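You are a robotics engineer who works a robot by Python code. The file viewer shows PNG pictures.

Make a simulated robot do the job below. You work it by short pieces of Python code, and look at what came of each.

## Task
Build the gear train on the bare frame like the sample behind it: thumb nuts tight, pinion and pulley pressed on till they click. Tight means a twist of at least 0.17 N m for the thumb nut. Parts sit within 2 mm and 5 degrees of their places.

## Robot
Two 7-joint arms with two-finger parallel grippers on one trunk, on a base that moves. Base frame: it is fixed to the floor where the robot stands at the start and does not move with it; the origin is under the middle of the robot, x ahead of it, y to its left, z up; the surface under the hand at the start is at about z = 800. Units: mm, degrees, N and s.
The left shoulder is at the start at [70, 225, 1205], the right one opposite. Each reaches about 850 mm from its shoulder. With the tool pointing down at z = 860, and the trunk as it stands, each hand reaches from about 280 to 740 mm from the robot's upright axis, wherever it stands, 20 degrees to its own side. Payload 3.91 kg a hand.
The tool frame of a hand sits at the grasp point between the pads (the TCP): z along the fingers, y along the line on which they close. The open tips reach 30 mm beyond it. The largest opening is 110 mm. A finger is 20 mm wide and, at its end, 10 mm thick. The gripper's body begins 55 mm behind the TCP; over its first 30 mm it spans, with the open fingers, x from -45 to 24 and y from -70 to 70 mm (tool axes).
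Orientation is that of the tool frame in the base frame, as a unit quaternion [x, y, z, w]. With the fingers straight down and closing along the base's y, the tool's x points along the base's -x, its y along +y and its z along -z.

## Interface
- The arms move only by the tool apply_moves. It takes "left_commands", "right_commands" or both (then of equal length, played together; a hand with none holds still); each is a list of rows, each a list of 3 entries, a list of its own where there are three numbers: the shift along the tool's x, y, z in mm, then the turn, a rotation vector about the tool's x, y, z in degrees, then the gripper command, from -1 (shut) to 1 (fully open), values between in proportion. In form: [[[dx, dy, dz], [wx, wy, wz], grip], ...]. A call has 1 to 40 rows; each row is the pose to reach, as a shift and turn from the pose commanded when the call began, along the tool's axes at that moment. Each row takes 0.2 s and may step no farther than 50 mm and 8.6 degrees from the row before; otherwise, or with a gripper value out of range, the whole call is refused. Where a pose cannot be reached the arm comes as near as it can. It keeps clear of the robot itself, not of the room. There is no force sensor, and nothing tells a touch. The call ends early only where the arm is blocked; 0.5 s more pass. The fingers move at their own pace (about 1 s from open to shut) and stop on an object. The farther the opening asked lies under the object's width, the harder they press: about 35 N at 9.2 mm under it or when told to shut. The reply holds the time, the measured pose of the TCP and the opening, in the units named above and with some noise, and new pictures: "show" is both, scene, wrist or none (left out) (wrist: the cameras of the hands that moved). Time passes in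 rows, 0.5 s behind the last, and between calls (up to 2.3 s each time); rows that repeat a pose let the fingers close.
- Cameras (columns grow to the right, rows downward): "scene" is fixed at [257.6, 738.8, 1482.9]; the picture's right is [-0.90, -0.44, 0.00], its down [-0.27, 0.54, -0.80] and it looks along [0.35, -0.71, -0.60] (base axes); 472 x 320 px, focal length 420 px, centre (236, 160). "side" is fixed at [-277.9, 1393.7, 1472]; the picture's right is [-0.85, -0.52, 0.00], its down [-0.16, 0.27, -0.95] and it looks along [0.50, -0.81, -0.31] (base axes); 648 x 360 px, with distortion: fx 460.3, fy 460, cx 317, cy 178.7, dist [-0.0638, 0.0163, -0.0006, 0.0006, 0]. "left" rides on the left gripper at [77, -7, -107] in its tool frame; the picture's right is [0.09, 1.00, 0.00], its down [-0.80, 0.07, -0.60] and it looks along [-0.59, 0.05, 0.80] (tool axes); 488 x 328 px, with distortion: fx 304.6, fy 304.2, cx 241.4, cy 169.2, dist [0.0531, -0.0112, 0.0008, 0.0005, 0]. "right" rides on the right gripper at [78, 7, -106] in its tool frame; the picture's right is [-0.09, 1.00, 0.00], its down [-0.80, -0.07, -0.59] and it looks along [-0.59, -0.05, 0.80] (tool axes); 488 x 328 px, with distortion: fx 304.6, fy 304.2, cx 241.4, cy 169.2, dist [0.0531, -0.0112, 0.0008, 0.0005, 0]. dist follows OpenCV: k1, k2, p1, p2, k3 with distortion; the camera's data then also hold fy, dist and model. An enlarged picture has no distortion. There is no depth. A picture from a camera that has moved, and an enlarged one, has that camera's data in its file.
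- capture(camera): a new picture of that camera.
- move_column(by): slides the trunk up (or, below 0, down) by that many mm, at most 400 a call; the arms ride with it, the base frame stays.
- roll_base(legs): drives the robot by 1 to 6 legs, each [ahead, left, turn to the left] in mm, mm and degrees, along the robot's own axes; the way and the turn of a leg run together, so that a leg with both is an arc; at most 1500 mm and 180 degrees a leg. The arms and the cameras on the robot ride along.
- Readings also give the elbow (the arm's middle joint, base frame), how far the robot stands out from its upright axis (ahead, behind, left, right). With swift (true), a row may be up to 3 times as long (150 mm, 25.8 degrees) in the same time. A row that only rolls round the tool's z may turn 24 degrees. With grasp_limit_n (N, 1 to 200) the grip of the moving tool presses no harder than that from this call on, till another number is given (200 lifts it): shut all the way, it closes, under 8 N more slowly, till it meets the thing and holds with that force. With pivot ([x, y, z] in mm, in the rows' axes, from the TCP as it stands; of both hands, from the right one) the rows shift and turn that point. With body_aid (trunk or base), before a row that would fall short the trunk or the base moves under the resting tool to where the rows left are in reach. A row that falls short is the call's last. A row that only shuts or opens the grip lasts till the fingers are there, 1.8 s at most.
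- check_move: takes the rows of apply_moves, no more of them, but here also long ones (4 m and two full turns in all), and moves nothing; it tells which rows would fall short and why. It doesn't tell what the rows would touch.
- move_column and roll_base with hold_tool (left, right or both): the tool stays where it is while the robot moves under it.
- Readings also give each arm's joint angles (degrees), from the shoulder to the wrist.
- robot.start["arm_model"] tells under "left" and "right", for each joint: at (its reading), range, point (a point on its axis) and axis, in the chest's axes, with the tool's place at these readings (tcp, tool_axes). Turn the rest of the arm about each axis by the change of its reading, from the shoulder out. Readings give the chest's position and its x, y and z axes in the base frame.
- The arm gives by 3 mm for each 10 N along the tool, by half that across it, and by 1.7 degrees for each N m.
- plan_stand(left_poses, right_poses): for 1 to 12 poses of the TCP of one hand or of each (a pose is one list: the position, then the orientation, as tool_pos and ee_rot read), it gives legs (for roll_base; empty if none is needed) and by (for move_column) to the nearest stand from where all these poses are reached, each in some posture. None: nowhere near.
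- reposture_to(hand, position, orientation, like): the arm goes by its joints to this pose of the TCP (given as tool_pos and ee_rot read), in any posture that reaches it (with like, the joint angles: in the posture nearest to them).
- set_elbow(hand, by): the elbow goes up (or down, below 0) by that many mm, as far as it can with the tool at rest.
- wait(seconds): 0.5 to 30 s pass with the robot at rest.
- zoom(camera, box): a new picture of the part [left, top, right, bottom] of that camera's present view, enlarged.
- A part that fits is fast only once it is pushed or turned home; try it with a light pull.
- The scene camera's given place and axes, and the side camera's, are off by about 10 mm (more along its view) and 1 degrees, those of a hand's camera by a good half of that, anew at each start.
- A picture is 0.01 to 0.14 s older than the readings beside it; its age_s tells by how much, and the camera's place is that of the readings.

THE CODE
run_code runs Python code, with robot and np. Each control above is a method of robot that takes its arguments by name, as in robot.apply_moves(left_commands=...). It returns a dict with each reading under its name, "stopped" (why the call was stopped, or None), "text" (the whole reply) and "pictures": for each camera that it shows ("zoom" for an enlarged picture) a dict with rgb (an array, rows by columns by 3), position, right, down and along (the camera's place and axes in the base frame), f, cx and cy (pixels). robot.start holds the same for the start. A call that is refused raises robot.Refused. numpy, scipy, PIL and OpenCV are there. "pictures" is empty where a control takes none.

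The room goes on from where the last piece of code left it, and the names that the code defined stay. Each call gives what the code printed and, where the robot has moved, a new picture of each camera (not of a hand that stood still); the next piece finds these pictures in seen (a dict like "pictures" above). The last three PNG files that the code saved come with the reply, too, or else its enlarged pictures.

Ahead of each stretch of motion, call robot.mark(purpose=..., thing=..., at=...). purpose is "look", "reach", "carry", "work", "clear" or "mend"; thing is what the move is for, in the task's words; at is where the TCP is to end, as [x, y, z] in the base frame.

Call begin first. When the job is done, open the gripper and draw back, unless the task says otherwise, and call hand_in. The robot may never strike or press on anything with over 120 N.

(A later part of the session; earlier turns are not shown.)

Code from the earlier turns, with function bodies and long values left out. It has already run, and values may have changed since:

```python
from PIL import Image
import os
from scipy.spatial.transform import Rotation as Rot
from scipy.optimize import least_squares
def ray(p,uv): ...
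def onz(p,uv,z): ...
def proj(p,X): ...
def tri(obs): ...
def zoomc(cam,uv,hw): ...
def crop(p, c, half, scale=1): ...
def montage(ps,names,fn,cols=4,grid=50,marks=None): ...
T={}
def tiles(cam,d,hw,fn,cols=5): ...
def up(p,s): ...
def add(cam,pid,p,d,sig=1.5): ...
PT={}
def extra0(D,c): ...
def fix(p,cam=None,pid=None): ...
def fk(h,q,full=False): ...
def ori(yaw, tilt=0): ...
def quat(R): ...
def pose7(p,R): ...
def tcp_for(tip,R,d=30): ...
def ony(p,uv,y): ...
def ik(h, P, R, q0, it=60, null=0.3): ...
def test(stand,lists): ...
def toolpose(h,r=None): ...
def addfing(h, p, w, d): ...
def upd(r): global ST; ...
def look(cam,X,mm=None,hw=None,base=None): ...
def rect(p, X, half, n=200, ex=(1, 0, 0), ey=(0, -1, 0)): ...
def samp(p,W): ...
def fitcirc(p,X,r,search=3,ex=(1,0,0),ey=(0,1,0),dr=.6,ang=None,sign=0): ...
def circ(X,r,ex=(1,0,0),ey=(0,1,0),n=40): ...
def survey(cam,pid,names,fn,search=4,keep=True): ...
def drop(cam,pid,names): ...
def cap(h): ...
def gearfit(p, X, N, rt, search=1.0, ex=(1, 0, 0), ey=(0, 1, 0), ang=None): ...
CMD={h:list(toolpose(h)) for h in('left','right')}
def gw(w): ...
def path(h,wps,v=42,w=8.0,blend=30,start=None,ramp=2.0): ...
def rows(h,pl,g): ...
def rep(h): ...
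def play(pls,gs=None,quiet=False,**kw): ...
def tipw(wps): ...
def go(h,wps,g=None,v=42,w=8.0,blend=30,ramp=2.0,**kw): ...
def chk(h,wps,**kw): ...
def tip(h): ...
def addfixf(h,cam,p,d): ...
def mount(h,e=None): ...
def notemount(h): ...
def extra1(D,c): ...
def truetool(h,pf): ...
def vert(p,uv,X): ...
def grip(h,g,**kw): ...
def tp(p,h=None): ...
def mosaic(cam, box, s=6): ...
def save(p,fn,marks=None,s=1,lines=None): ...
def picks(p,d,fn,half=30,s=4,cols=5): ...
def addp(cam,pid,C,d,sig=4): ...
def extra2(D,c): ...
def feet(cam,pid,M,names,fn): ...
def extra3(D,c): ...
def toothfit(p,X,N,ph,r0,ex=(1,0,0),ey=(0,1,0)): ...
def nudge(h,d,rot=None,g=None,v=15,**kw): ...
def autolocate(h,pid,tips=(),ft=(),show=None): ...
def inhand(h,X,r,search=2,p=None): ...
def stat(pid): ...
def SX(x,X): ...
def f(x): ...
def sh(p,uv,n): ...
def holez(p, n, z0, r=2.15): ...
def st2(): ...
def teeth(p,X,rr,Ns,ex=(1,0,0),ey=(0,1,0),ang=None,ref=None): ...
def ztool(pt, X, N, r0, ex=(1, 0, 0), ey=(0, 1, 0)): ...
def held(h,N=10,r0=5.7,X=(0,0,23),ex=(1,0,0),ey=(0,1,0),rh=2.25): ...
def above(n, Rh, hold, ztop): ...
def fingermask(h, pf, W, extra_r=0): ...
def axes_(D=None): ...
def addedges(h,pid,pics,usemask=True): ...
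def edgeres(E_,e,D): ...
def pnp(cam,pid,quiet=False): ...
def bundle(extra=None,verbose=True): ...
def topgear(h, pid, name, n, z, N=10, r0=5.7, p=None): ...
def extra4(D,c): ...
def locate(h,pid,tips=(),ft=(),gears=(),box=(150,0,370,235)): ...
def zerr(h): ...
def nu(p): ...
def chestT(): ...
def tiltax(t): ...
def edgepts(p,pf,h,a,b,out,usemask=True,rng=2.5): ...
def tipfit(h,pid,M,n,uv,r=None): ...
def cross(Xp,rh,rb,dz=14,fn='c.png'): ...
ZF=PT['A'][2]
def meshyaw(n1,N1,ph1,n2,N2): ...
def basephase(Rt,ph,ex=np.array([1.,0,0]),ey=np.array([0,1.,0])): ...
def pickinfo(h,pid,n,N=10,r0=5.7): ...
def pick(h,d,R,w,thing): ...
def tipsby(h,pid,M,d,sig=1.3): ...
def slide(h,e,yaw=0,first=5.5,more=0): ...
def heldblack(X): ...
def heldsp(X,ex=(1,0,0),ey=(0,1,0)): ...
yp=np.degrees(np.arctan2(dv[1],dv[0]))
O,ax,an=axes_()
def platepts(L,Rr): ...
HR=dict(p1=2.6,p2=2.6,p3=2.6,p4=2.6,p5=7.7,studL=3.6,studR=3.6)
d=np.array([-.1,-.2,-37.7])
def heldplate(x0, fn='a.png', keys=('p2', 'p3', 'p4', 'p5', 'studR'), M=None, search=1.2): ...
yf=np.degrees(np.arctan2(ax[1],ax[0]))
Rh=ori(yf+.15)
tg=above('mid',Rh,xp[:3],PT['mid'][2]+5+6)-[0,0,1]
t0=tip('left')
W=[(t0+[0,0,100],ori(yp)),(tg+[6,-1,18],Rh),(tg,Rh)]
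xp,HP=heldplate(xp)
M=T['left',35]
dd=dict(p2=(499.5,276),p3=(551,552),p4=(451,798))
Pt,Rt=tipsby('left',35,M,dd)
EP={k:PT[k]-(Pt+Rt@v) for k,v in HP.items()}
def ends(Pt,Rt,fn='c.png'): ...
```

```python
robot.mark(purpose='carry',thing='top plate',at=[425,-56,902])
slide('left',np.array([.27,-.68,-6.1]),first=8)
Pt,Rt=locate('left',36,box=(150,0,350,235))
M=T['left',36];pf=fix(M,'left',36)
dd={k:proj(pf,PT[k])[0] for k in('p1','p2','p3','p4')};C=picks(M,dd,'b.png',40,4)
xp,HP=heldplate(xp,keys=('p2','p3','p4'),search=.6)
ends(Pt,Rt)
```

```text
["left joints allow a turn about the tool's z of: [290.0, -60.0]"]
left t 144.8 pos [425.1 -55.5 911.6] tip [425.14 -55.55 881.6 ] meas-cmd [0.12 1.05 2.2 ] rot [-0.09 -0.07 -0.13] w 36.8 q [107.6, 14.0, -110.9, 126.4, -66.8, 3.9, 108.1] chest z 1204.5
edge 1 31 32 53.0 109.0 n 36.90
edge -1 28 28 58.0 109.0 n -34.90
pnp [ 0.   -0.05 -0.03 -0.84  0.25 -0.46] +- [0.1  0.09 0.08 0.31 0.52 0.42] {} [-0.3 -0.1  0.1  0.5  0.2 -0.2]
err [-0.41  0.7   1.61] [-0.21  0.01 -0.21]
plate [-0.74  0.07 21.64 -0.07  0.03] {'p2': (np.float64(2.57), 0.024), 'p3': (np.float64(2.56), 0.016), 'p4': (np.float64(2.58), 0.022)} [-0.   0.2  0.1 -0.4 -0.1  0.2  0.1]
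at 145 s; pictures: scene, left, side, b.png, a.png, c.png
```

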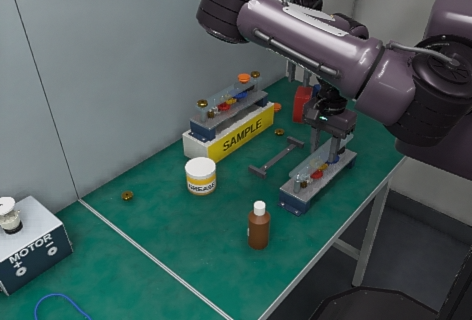

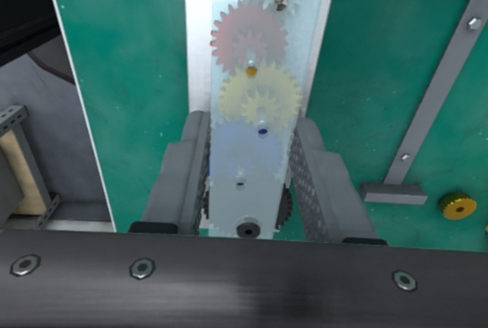

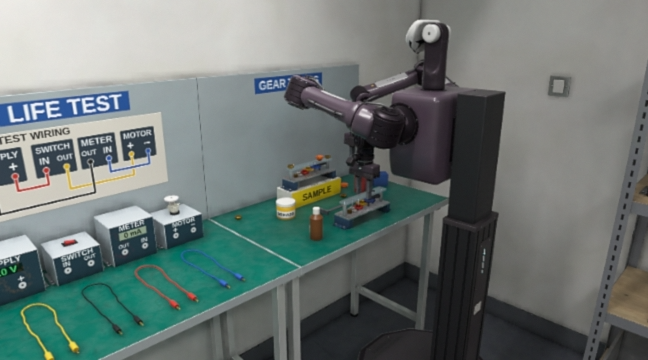

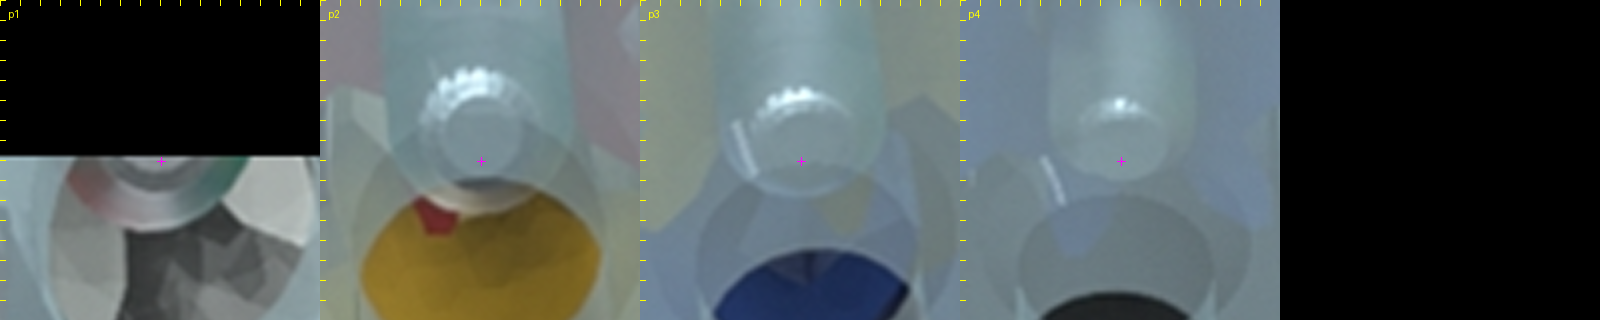

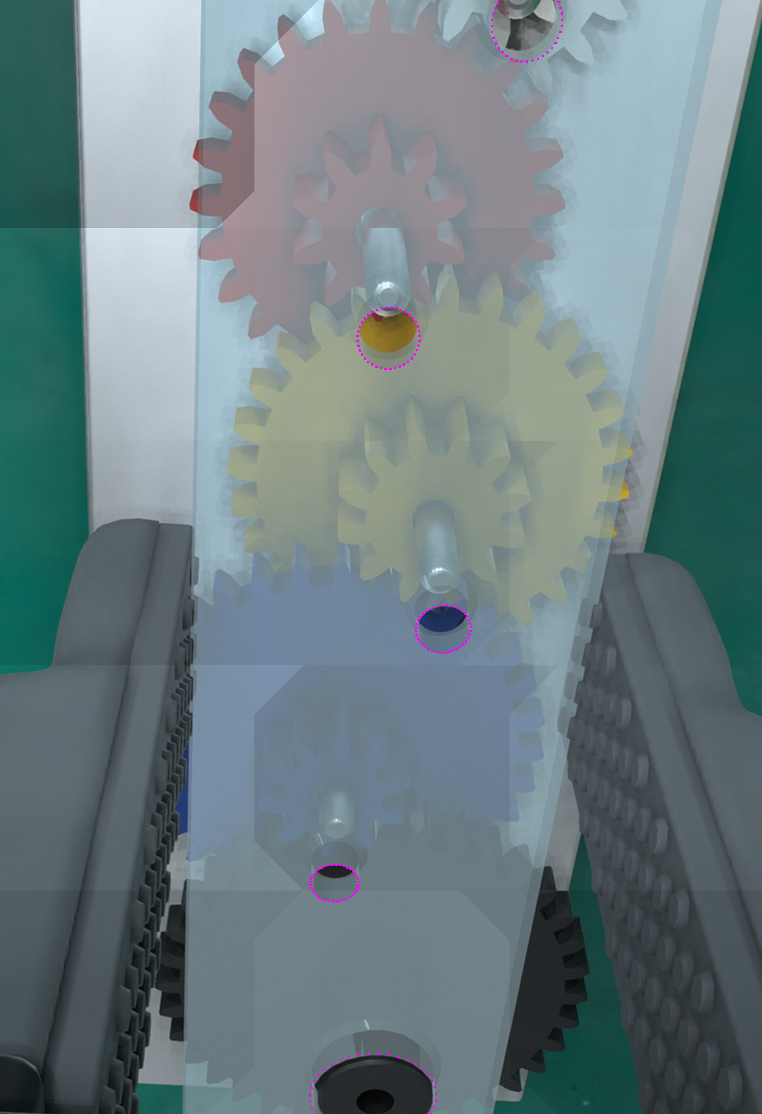

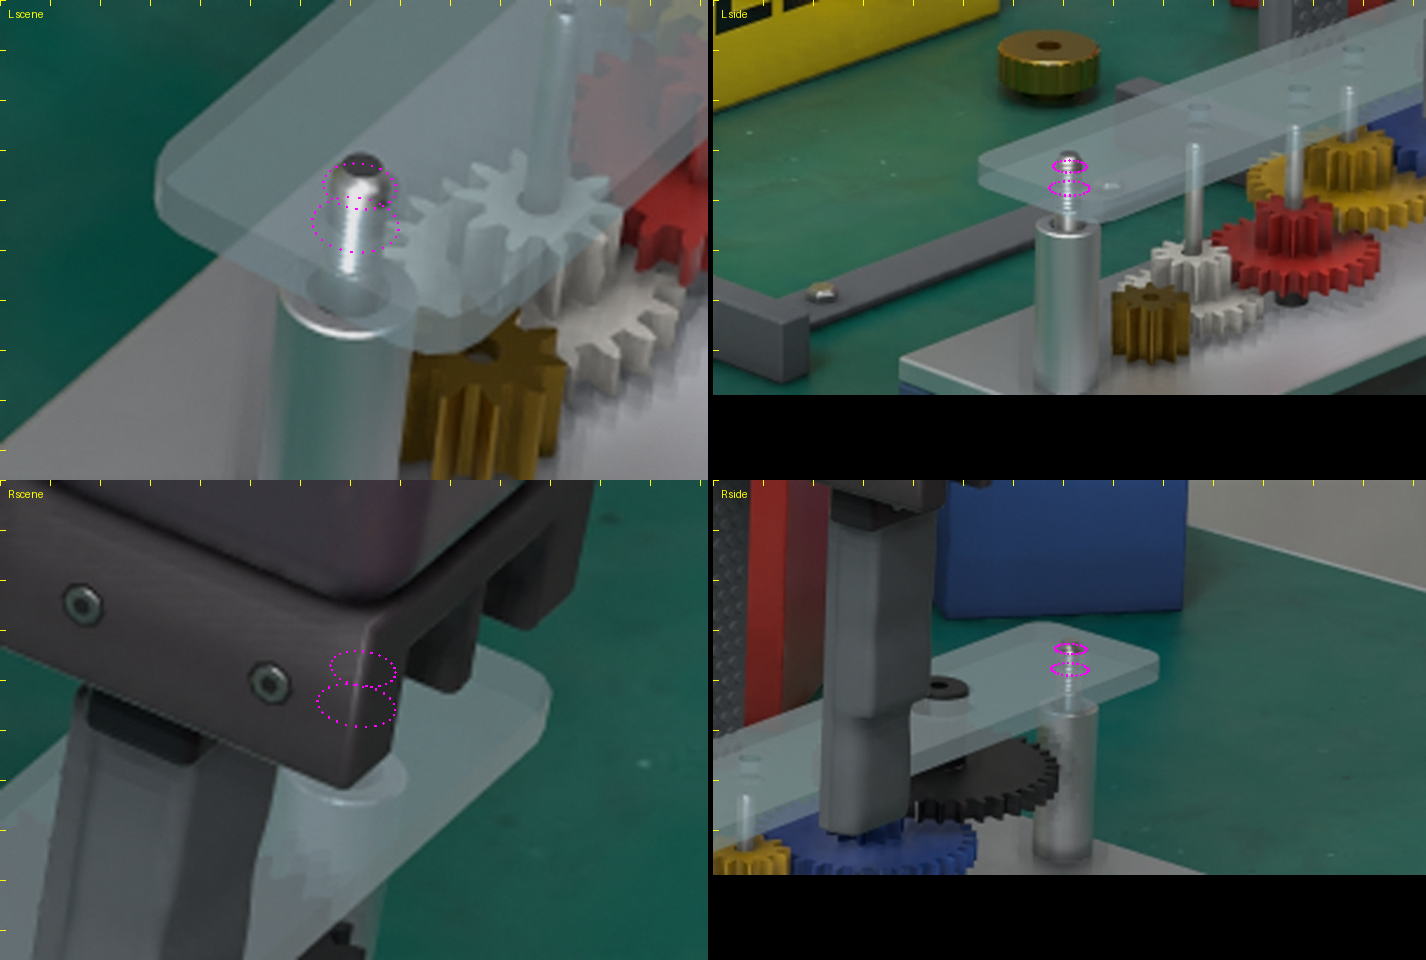

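```python
nudge('left',[0,0,-9.4],v=3,ramp=0)
Pt,Rt=locate('left',37,box=(150,0,350,235))
xp,HP=heldplate(xp,keys=('p2','p3','p4'),search=.6)
print({k:round((Pt+Rt@v)[2]-ZF,2) for k,v in HP.items()})
ends(Pt,Rt)
```

```text
["left joints allow a turn about the tool's z of: [290.0, -70.0]"]
left t 145.8 pos [425.3 -56.4 901.5] tip [425.34 -56.45 871.5 ] meas-cmd [0.32 0.15 1.5 ] rot [-0.09 -0.07 -0.13] w 36.9 q [106.5, 13.7, -111.9, 125.7, -66.3, 2.7, 107.5] chest z 1204.9
edge 1 32 33 51.0 174.0 n 37.05
edge -1 29 29 56.0 109.0 n -34.80
pnp [ 0.01 -0.04 -0.04 -0.96  0.17 -0.35] +- [0.09 0.08 0.07 0.3  0.51 0.41] {} [-0.2 -0.1  0.1  0.6  0.1 -0.4]
err [0.22 0.14 2.62] [-0.1   0.08 -0.2 ]
plate [-0.82  0.1  21.74 -0.06  0.09] {'p2': (np.float64(2.58), 0.014), 'p3': (np.float64(2.57), 0.023), 'p4': (np.float64(2.58), 0.018)} [ 0.1  0.2 -0.  -0.5 -0.1  0.3  0.2]
{'p1': np.float64(42.15), 'p2': np.float64(42.17), 'p3': np.float64(42.17), 'p4': np.float64(42.19), 'p5': np.float64(42.2), 'studL': np.float64(42.13), 'studR': np.float64(42.22)}
at 146 s; pictures: scene, left, side, a.png, c.png
```

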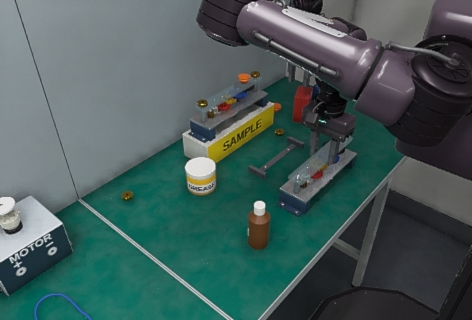

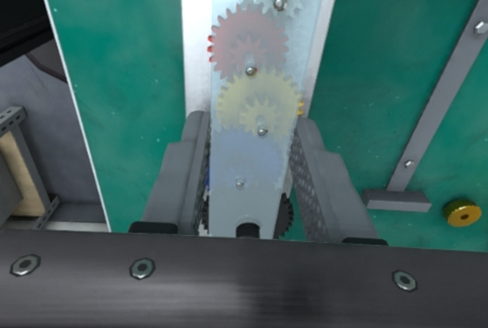

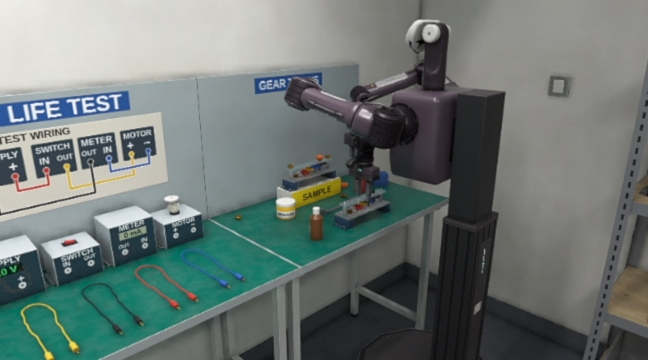

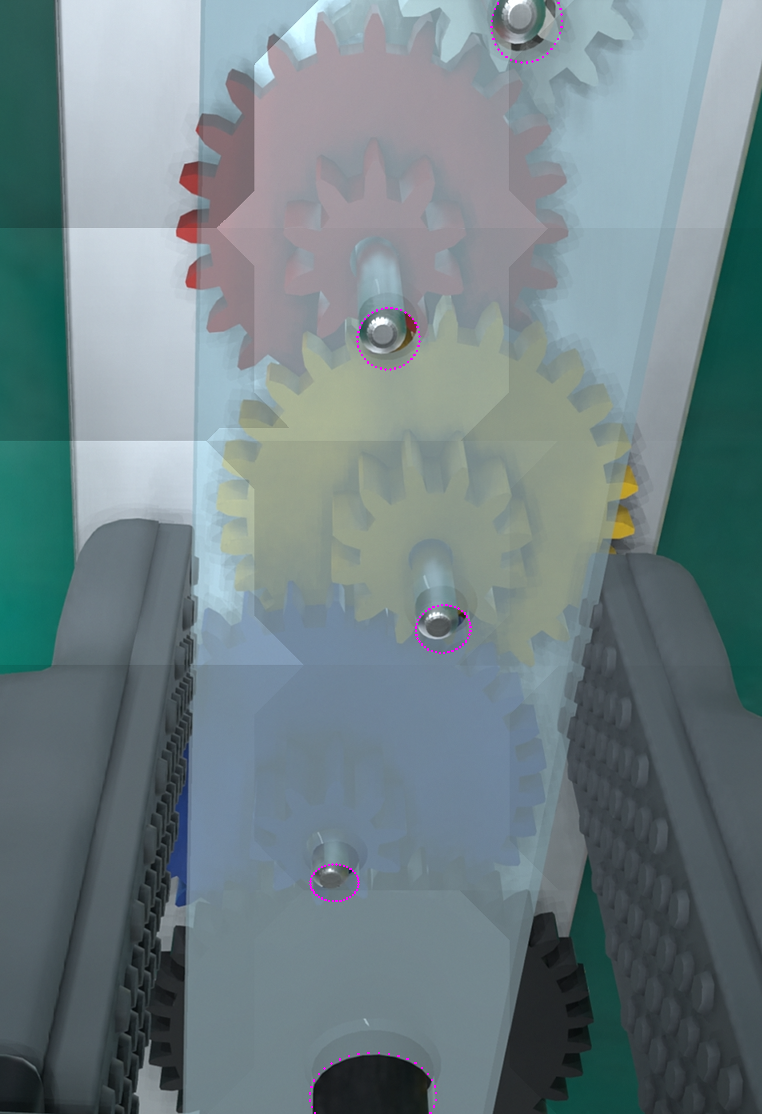

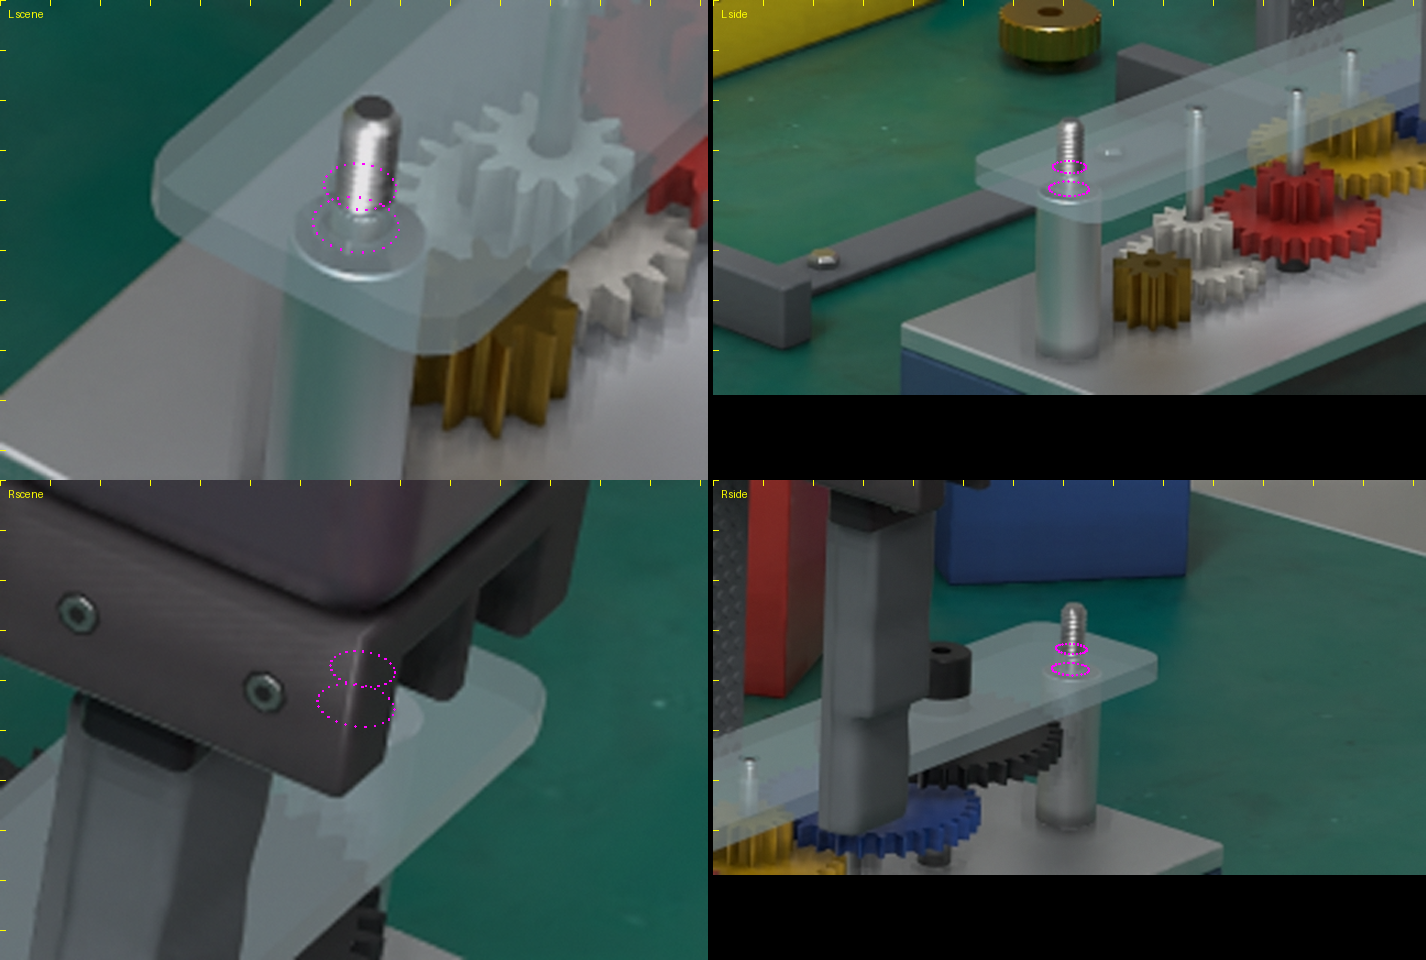

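```python
t0=tip('left');Rc=CMD['left'][1];N1=PT['nut1']*[1,1,0];Rg=ori(-44)
W=[(t0+[0,0,44],Rc),((640,105,915),ori(-70)),(N1+[-10,-5,870],Rg),(N1+[0,0,834],Rg)]
chk('left',W+[(N1+[0,0,803],Rg)])
robot.mark(purpose='clear',thing='top plate',at=[425,-56,945])
grip('left',gw(46),quiet=True)
robot.mark(purpose='reach',thing='thumb nut',at=(N1+[0,0,864]).tolist())
pl=path('left',tipw(W),blend=24)
play({'left':pl},{'left':[gw(46)]*4+[gw(38)]*(len(pl)-4)})
cap('left');notemount('left');survey('left',38,['nut1'],'a.png')
p=look('left',PT['nut1']-[0,0,4],hw=50);pf=fix(p,'left');X,r,q=fitcirc(pf,PT['nut1'],3.36,3);print(X,r,q,fitcirc(pf,X,12.5,0,dr=1))
save(pf,'a.png',s=2,lines=np.vstack([circ(X,3.36),circ(X,13),circ(X-[0,0,9],13)]))
Pt,Rt=truetool('left',pf);print(Pt,Pt-CMD['left'][0],np.degrees(Rot.from_matrix(Rt@CMD['left'][1].T).as_rotvec()))
s=look('side',PT['nut2']-[0,0,5],hw=12);X2=PT['nut2'];save(fix(s),'b.png',s=1.5,lines=np.vstack([circ(X2,13),circ(X2-[0,0,9],13),circ(X2-[0,0,13],7)]))
```

```text
16 every row is in reach
["left joints allow a turn about the tool's z of: [290.0, -70.0]"]
["left joints allow a turn about the tool's z of: [260.0, -110.0]"]
left t 150.1 pos [811.6 205.3 864.8] tip [811.54 205.32 834.8 ] meas-cmd [-0.53  2.18  0.8 ] rot [ 0.04  0.11 -0.31] w 38.2 q [95.7, 29.2, -128.4, 47.1, -65.3, 27.2, 80.3] chest z 1205.5
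nut1 [811.18 204.48 811.94] d [-0.95  1.36  0.  ] r 3.38 q 0.021
[811.14 204.49 811.94] 3.3790881518300626 0.01680547899669814 (array([810.89, 204.65, 811.94]), np.float64(12.409259437319216), 0.07614701347734894)
[811.61 206.21 864.17] [-0.52  3.09  0.17] [-0.02  0.06 -0.12]
at 150 s; pictures: scene, left, side, a.png, b.png
```

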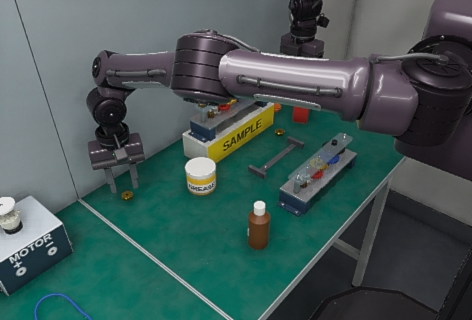

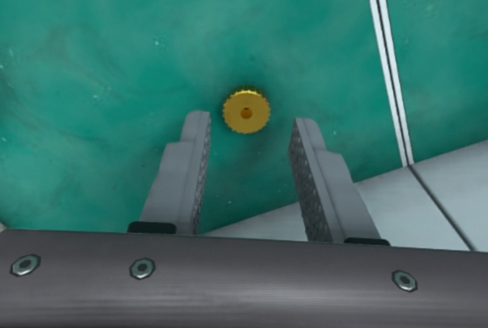

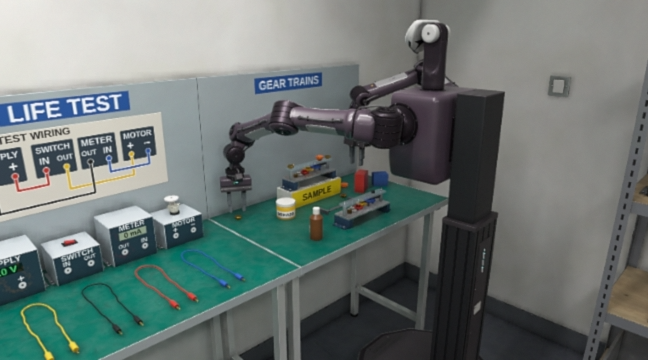

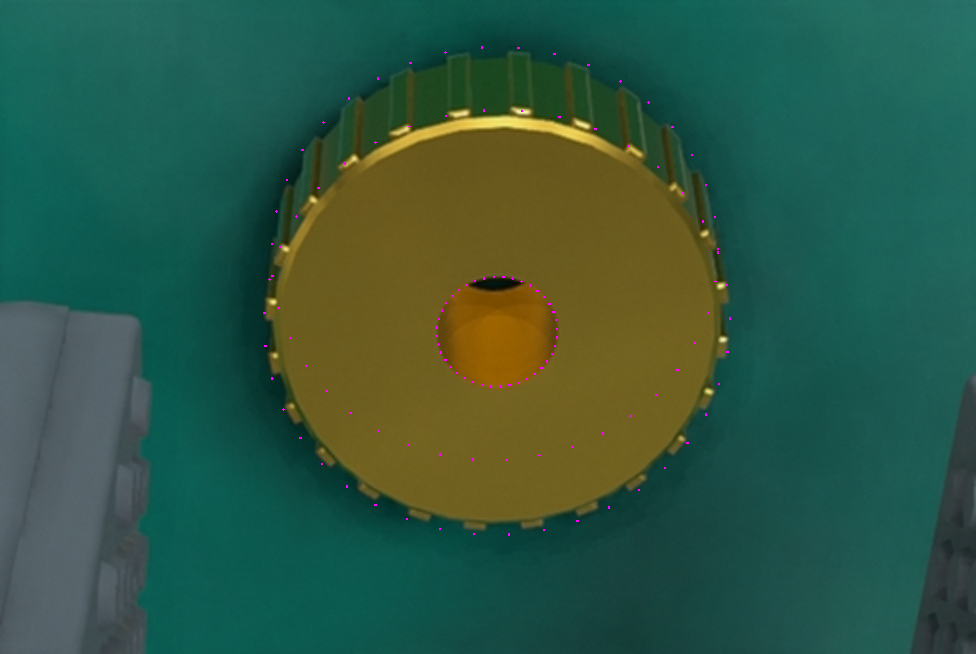

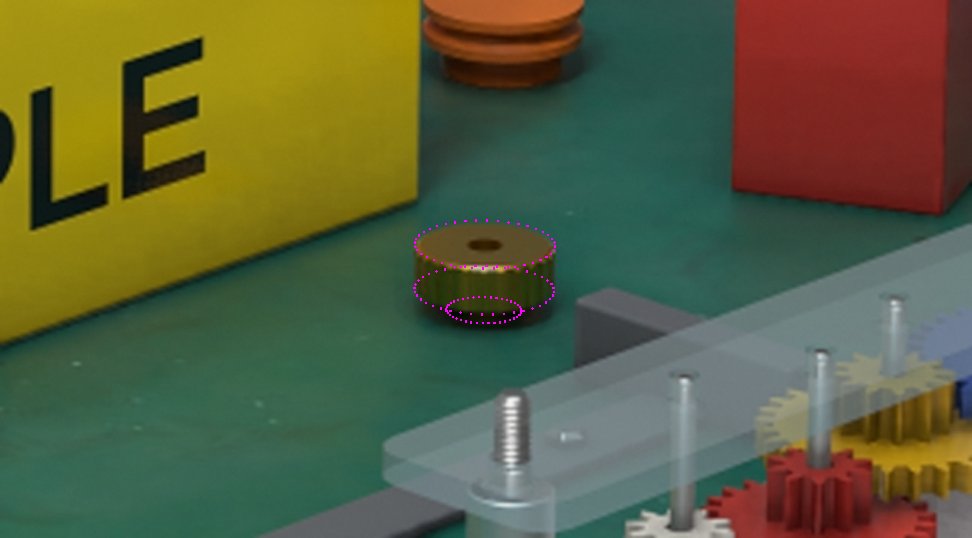

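```python
def nutin(h,X,rh=3.37,fn=None):
    p=zoomc(h,proj(tp(seen[h],h),X)[0],52);pt=tp(p,h);o=np.array(pt['position'])
    X,r,q=fitcirc(pt,X,rh,3.5);X=o+(X-o)*(1+.8*(rh/r-1));print('nut in tool',X,round(r,3),round(q,3))
    if fn:save(pt,fn,s=2,lines=np.vstack([circ(X,rh),circ(X,12.4),circ(X+[0,0,9],12.8)]))
    return X
d=np.array([-.5,-1.0,-30.6]);t0=tip('left')
robot.mark(purpose='reach',thing='thumb nut',at=(CMD['left'][0]+d).tolist())
go('left',[(t0+d,Rg)],g=gw(35),v=16,ramp=1)
cap('left');X=nutin('left',np.array([0,0,21.5]))
dd=CMD['left'][1]@(X-[0,0,21.5]);print(dd)
if np.abs(X[0])>.4 or abs(X[2]-21.5)>1.2: nudge('left',dd,ramp=0)
grip('left',-1);cap('left');HOLD=nutin('left',np.array([0,0,21.5]),fn='a.png')
```

```text
["left joints allow a turn about the tool's z of: [260.0, -110.0]"]
left t 152.0 pos [811.3 202.7 834.7] tip [811.24 202.72 804.7 ] meas-cmd [-0.33  0.58  1.3 ] rot [ 0.04  0.11 -0.31] w 35.3 q [90.8, 28.0, -125.2, 43.4, -64.7, 25.1, 78.8] chest z 1204.5
nut in tool [ 0.63  1.77 21.94] 3.355 0.004
[ 0.77  1.72 -0.44]
["left joints allow a turn about the tool's z of: [260.0, -110.0]"]
left t 152.5 pos [812.1 204.4 833.6] tip [812.02 204.37 803.6 ] meas-cmd [-0.3   0.56  0.64] rot [-0.06  0.15 -0.31] w 35.3 q [90.6, 27.9, -125.3, 42.9, -64.6, 25.4, 78.6] chest z 1204.5
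["left joints allow a turn about the tool's z of: [260.0, -110.0]"]
left t 153.5 pos [812.6 203.  834.6] tip [812.55 202.89 804.6 ] meas-cmd [ 0.2  -0.84  1.64] rot [-0.21  0.09 -0.2 ] w 23.6 q [90.7, 27.8, -125.4, 42.8, -64.7, 25.5, 78.5] chest z 1204.5
nut in tool [-0.07  0.04 21.86] 3.357 0.004
at 154 s; pictures: scene, left, side, a.png
```

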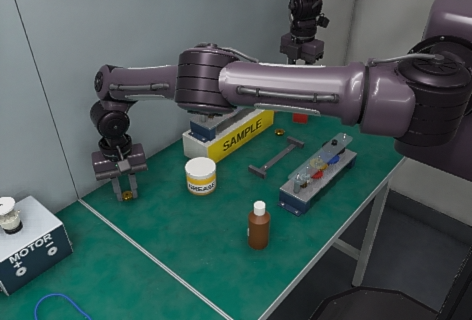

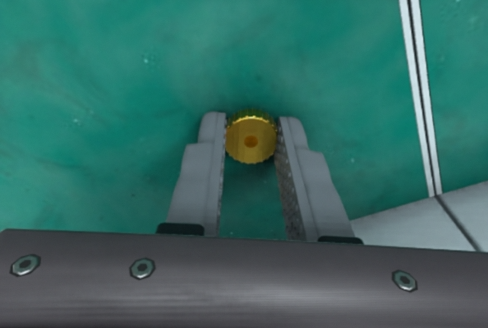

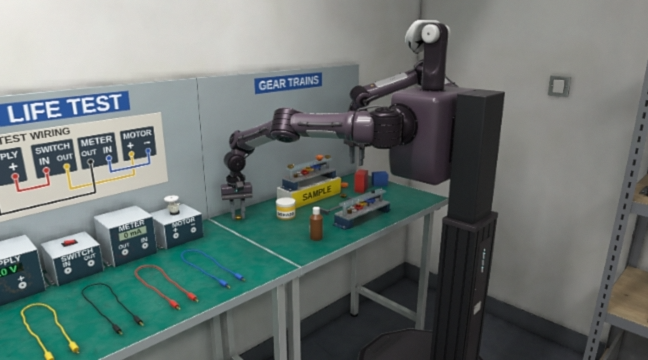

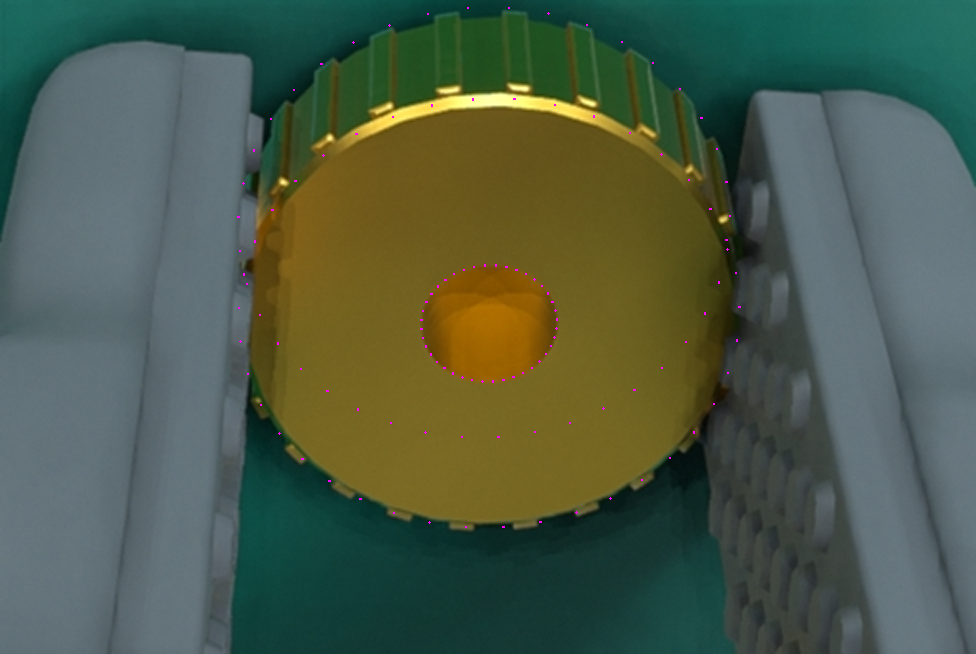

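```python
Rh=ori(-48);tg=above('studL',Rh,HOLD,PT['studL'][2]+13+5)-[0,0,1];t0=tip('left')
W=[(t0+[-12,-4,85],Rg),((620,110,915),ori(-46)),(tg+[12,4,14],Rh),(tg,Rh)]
chk('left',W+[(tg-[0,0,16],Rh)])
robot.mark(purpose='carry',thing='thumb nut',at=(tg+[0,0,30]).tolist())
go('left',W,blend=20)
cap('left');notemount('left');M=mosaic('left',[100,0,370,235],5);T['left',39]=M
save(fix(M),'b.png',[PT[k] for k in('studL','p1','p2','p3','A','B','b1','b2')])
HOLD=nutin('left',HOLD)
```

```text
14 every row is in reach
["left joints allow a turn about the tool's z of: [330.0, -20.0]"]
left t 157.4 pos [450.3  46.  933.7] tip [450.33  45.92 903.7 ] meas-cmd [0.56 2.11 2.85] rot [-0.15 -0.06 -0.01] w 23.6 q [113.7, 38.0, -115.5, 138.8, -69.3, 4.1, 151.5] chest z 1205.7
nut in tool [-0.14  0.06 21.94] 3.367 0.001
at 157 s; pictures: scene, left, side, b.png
```

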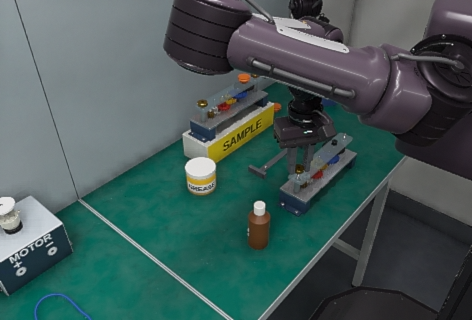

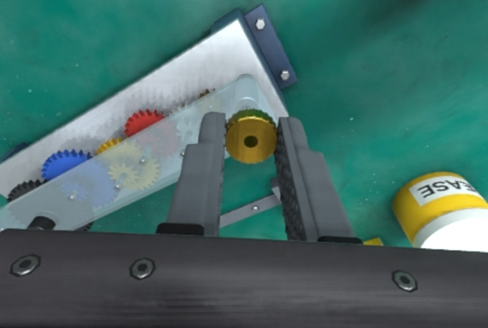

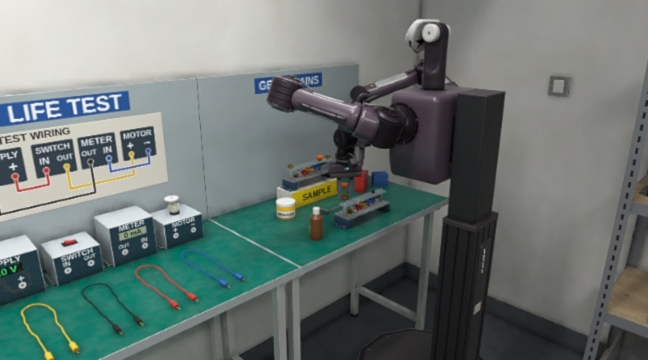

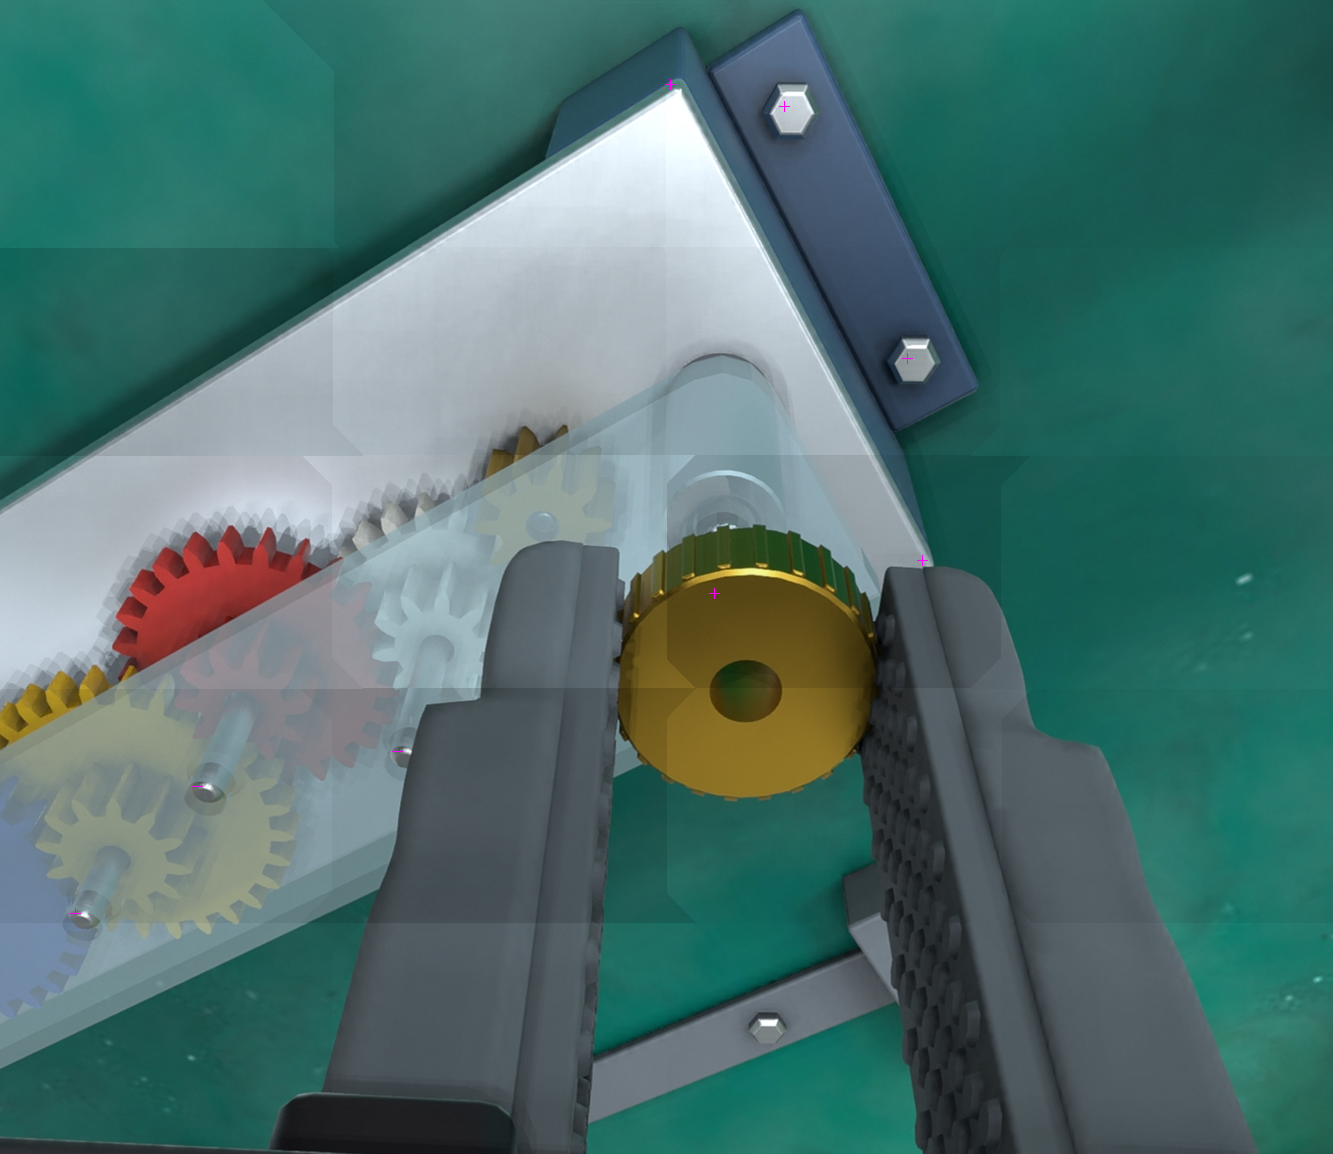

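```python
dd=dict(b1=(792,113),b2=(914,362),p1=(402,754),p2=(205,793),p3=(83,919.5),B=(679,89));C=picks(M,dd,'a.png',30,4,6)
Pt,Rt=tipsby('left',39,M,dd,1.5)
Xp=Pt+Rt@HOLD;e=PT['studL']-Xp+[0,0,13];print(e,Pt-CMD['left'][0],np.degrees(Rot.from_matrix(Rt@CMD['left'][1].T).as_rotvec()))
s1,s2=cross(Xp,3.37,12.8,9)
for sg in(1,):
    pl=[(CMD['left'][0]+[0,0,-9],CMD['left'][1]@Rot.from_euler('z',a,degrees=True).as_matrix()) for a in np.arange(20,321,20)]
    P,R=CMD['left'];rw=[[[0,0,9],[0,0,float(a)],-1] for a in np.arange(20,321,20)];print(robot.check_move(left_commands=rw)['text'])
```

```text
pnp [ 0.06 -0.08 -0.03 -0.65 -0.43  0.13] +- [0.09 0.09 0.07 0.34 0.33 0.27] {'b1': [-0.5, -0.9], 'b2': [-0.1, 0.4], 'p1': [1.6, 2.0], 'p2': [-0.1, -1.1], 'p3': [-0.5, -0.6], 'B': [-0.6, 0.3]} []
[-0.4 -2.  -6.9] [0.32 2.1  2.98] [-0.16 -0.04 -0.08]
every row is in reach
at 157 s; pictures: scene, side, a.png, c.png
```

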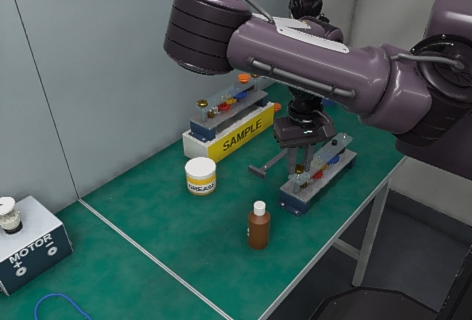

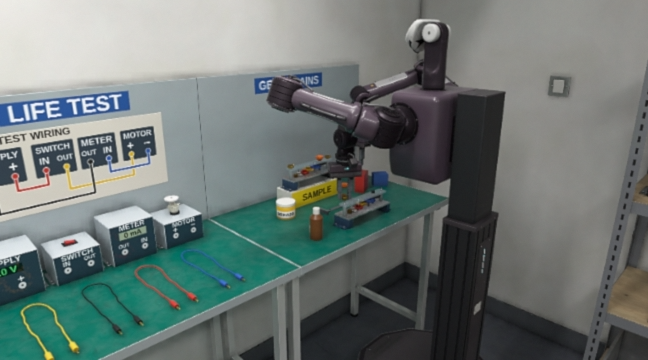

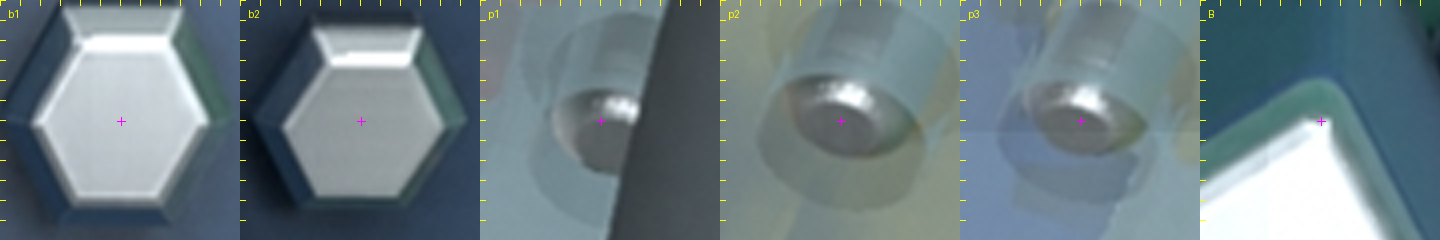

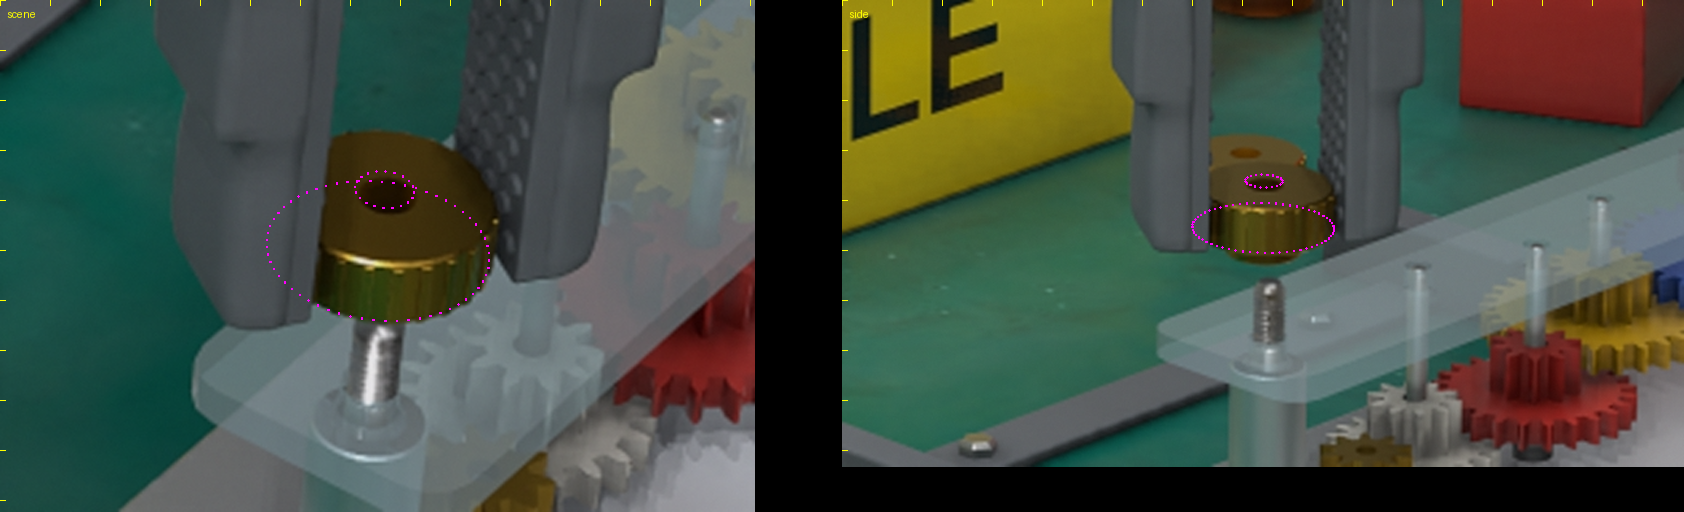

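```python
dd=dict(b1=(792,113.5),b2=(914.5,363),p1=(402,759),p2=(204.5,794.5),p3=(82,920.5),B=(679,89))
Pt,Rt=tipsby('left',39,M,dd,1.5);Xp=Pt+Rt@HOLD;e=PT['studL']-Xp+[0,0,13];print(e)
slide('left',e*[1,.9,1],first=4)
def nuth(n,z0,fn='c.png'):
    X=np.r_[PT[n][:2],ZF+z0];out=[];ps=[]
    for c,hw in(('scene',18),('side',14)):
        p=look(c,X-[0,0,4],hw=hw);pf=fix(p);best=None
        for dz in np.arange(-4,4.1,1.):
            Xc,rr,q=fitcirc(pf,X+[0,0,dz],3.37,1.2,dr=.6,sign=1)
            cc=samp(pf,circ(Xc,4.6)).mean()-samp(pf,circ(Xc,2.3)).mean()-5*abs(rr-3.37)
            if best is None or cc>best[0]:best=(cc,vert(pf,proj(pf,Xc)[0],X))
        out.append(np.r_[best[1][:2]-X[:2],best[1][2]-ZF]);save(pf,'s1.png',s=1.4,lines=circ(best[1],3.37,n=16));ps.append(dict(rgb=np.array(Image.open('s1.png'))))
    os.remove('s1.png');montage(ps,['scene','side'],fn,2);print('nut top: scene',out[0],'side',out[1],'| cmd tip',tip('left' if n=='studL' else 'right'));return out
nuth('studL',63)
cap('left');nutin('left',HOLD)
```

```text
pnp [ 0.05 -0.08 -0.03 -0.66 -0.71  0.43] +- [0.09 0.09 0.06 0.34 0.33 0.27] {'b1': [-0.3, -0.8], 'b2': [-0.2, 0.3], 'p1': [1.4, -0.0], 'p2': [-0.2, -0.8], 'p3': [-0.4, 0.0], 'B': [-0.5, 0.9]} []
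[-0.38 -2.   -6.5 ]
["left joints allow a turn about the tool's z of: [330.0, -20.0]"]
left t 158.5 pos [448.5  44.2 920.1] tip [448.47  44.28 890.1 ] meas-cmd [-0.86  2.12 -0.25] rot [0.15 0.06 0.1 ] w 23.6 q [111.5, 36.4, -116.6, 137.5, -68.7, 1.9, 151.5] chest z 1206.2
nut top: scene [-0.18 -0.05 58.95] side [ 0.1   0.05 59.28] | cmd tip [449.36  42.08 890.35]
nut in tool [-0.11  0.1  22.19] 3.361 0.002
at 158 s; pictures: scene, left, side, c.png
```

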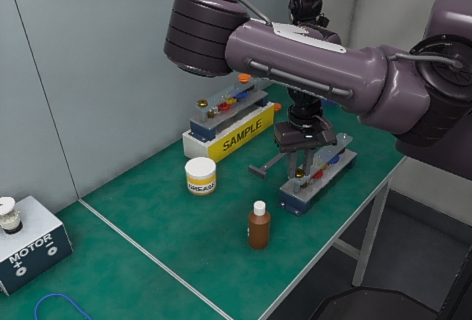

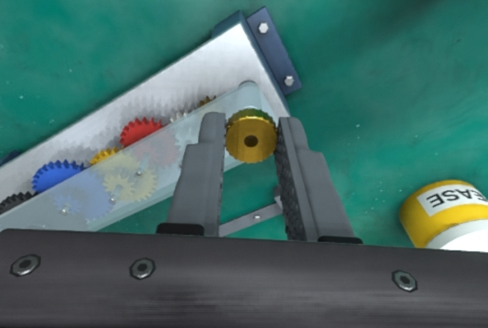

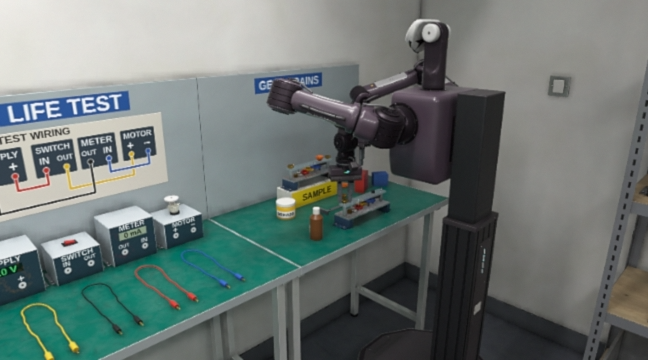

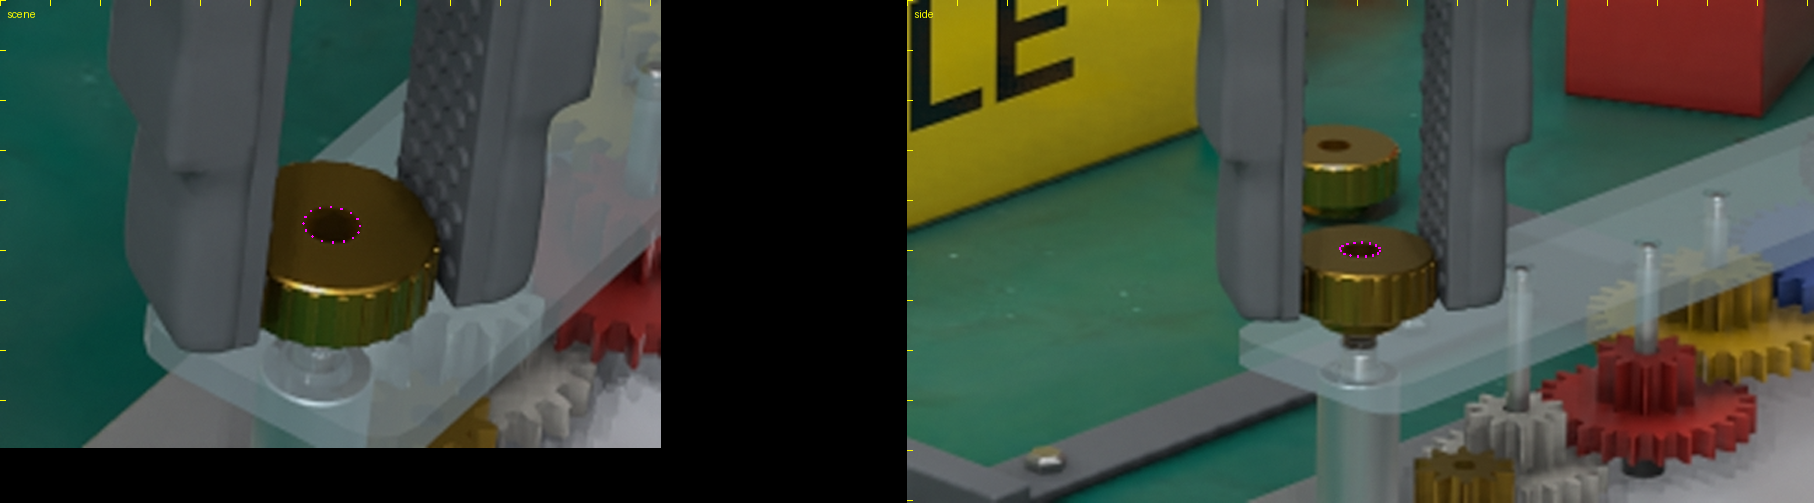

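```python
robot.mark(purpose='work',thing='thumb nut',at=[449.8,43.8,917.5])
nudge('left',[0,0,-2.5],ramp=0)
nuth('studL',58);cap('left');nutin('left',HOLD)
```

```text
["left joints allow a turn about the tool's z of: [330.0, -20.0]"]
left t 158.8 pos [448.5  44.2 920.1] tip [448.47  44.28 890.1 ] meas-cmd [-0.86  2.12  2.25] rot [ 0.15  0.06 -0.16] w 23.6 q [111.4, 36.5, -116.6, 137.3, -68.7, 1.8, 151.2] chest z 1207.4
nut top: scene [-0.08 -0.02 58.59] side [ 0.07  0.04 59.27] | cmd tip [449.36  42.08 887.85]
nut in tool [-0.12  0.09 22.19] 3.361 0.001
at 159 s; pictures: scene, side, c.png
```

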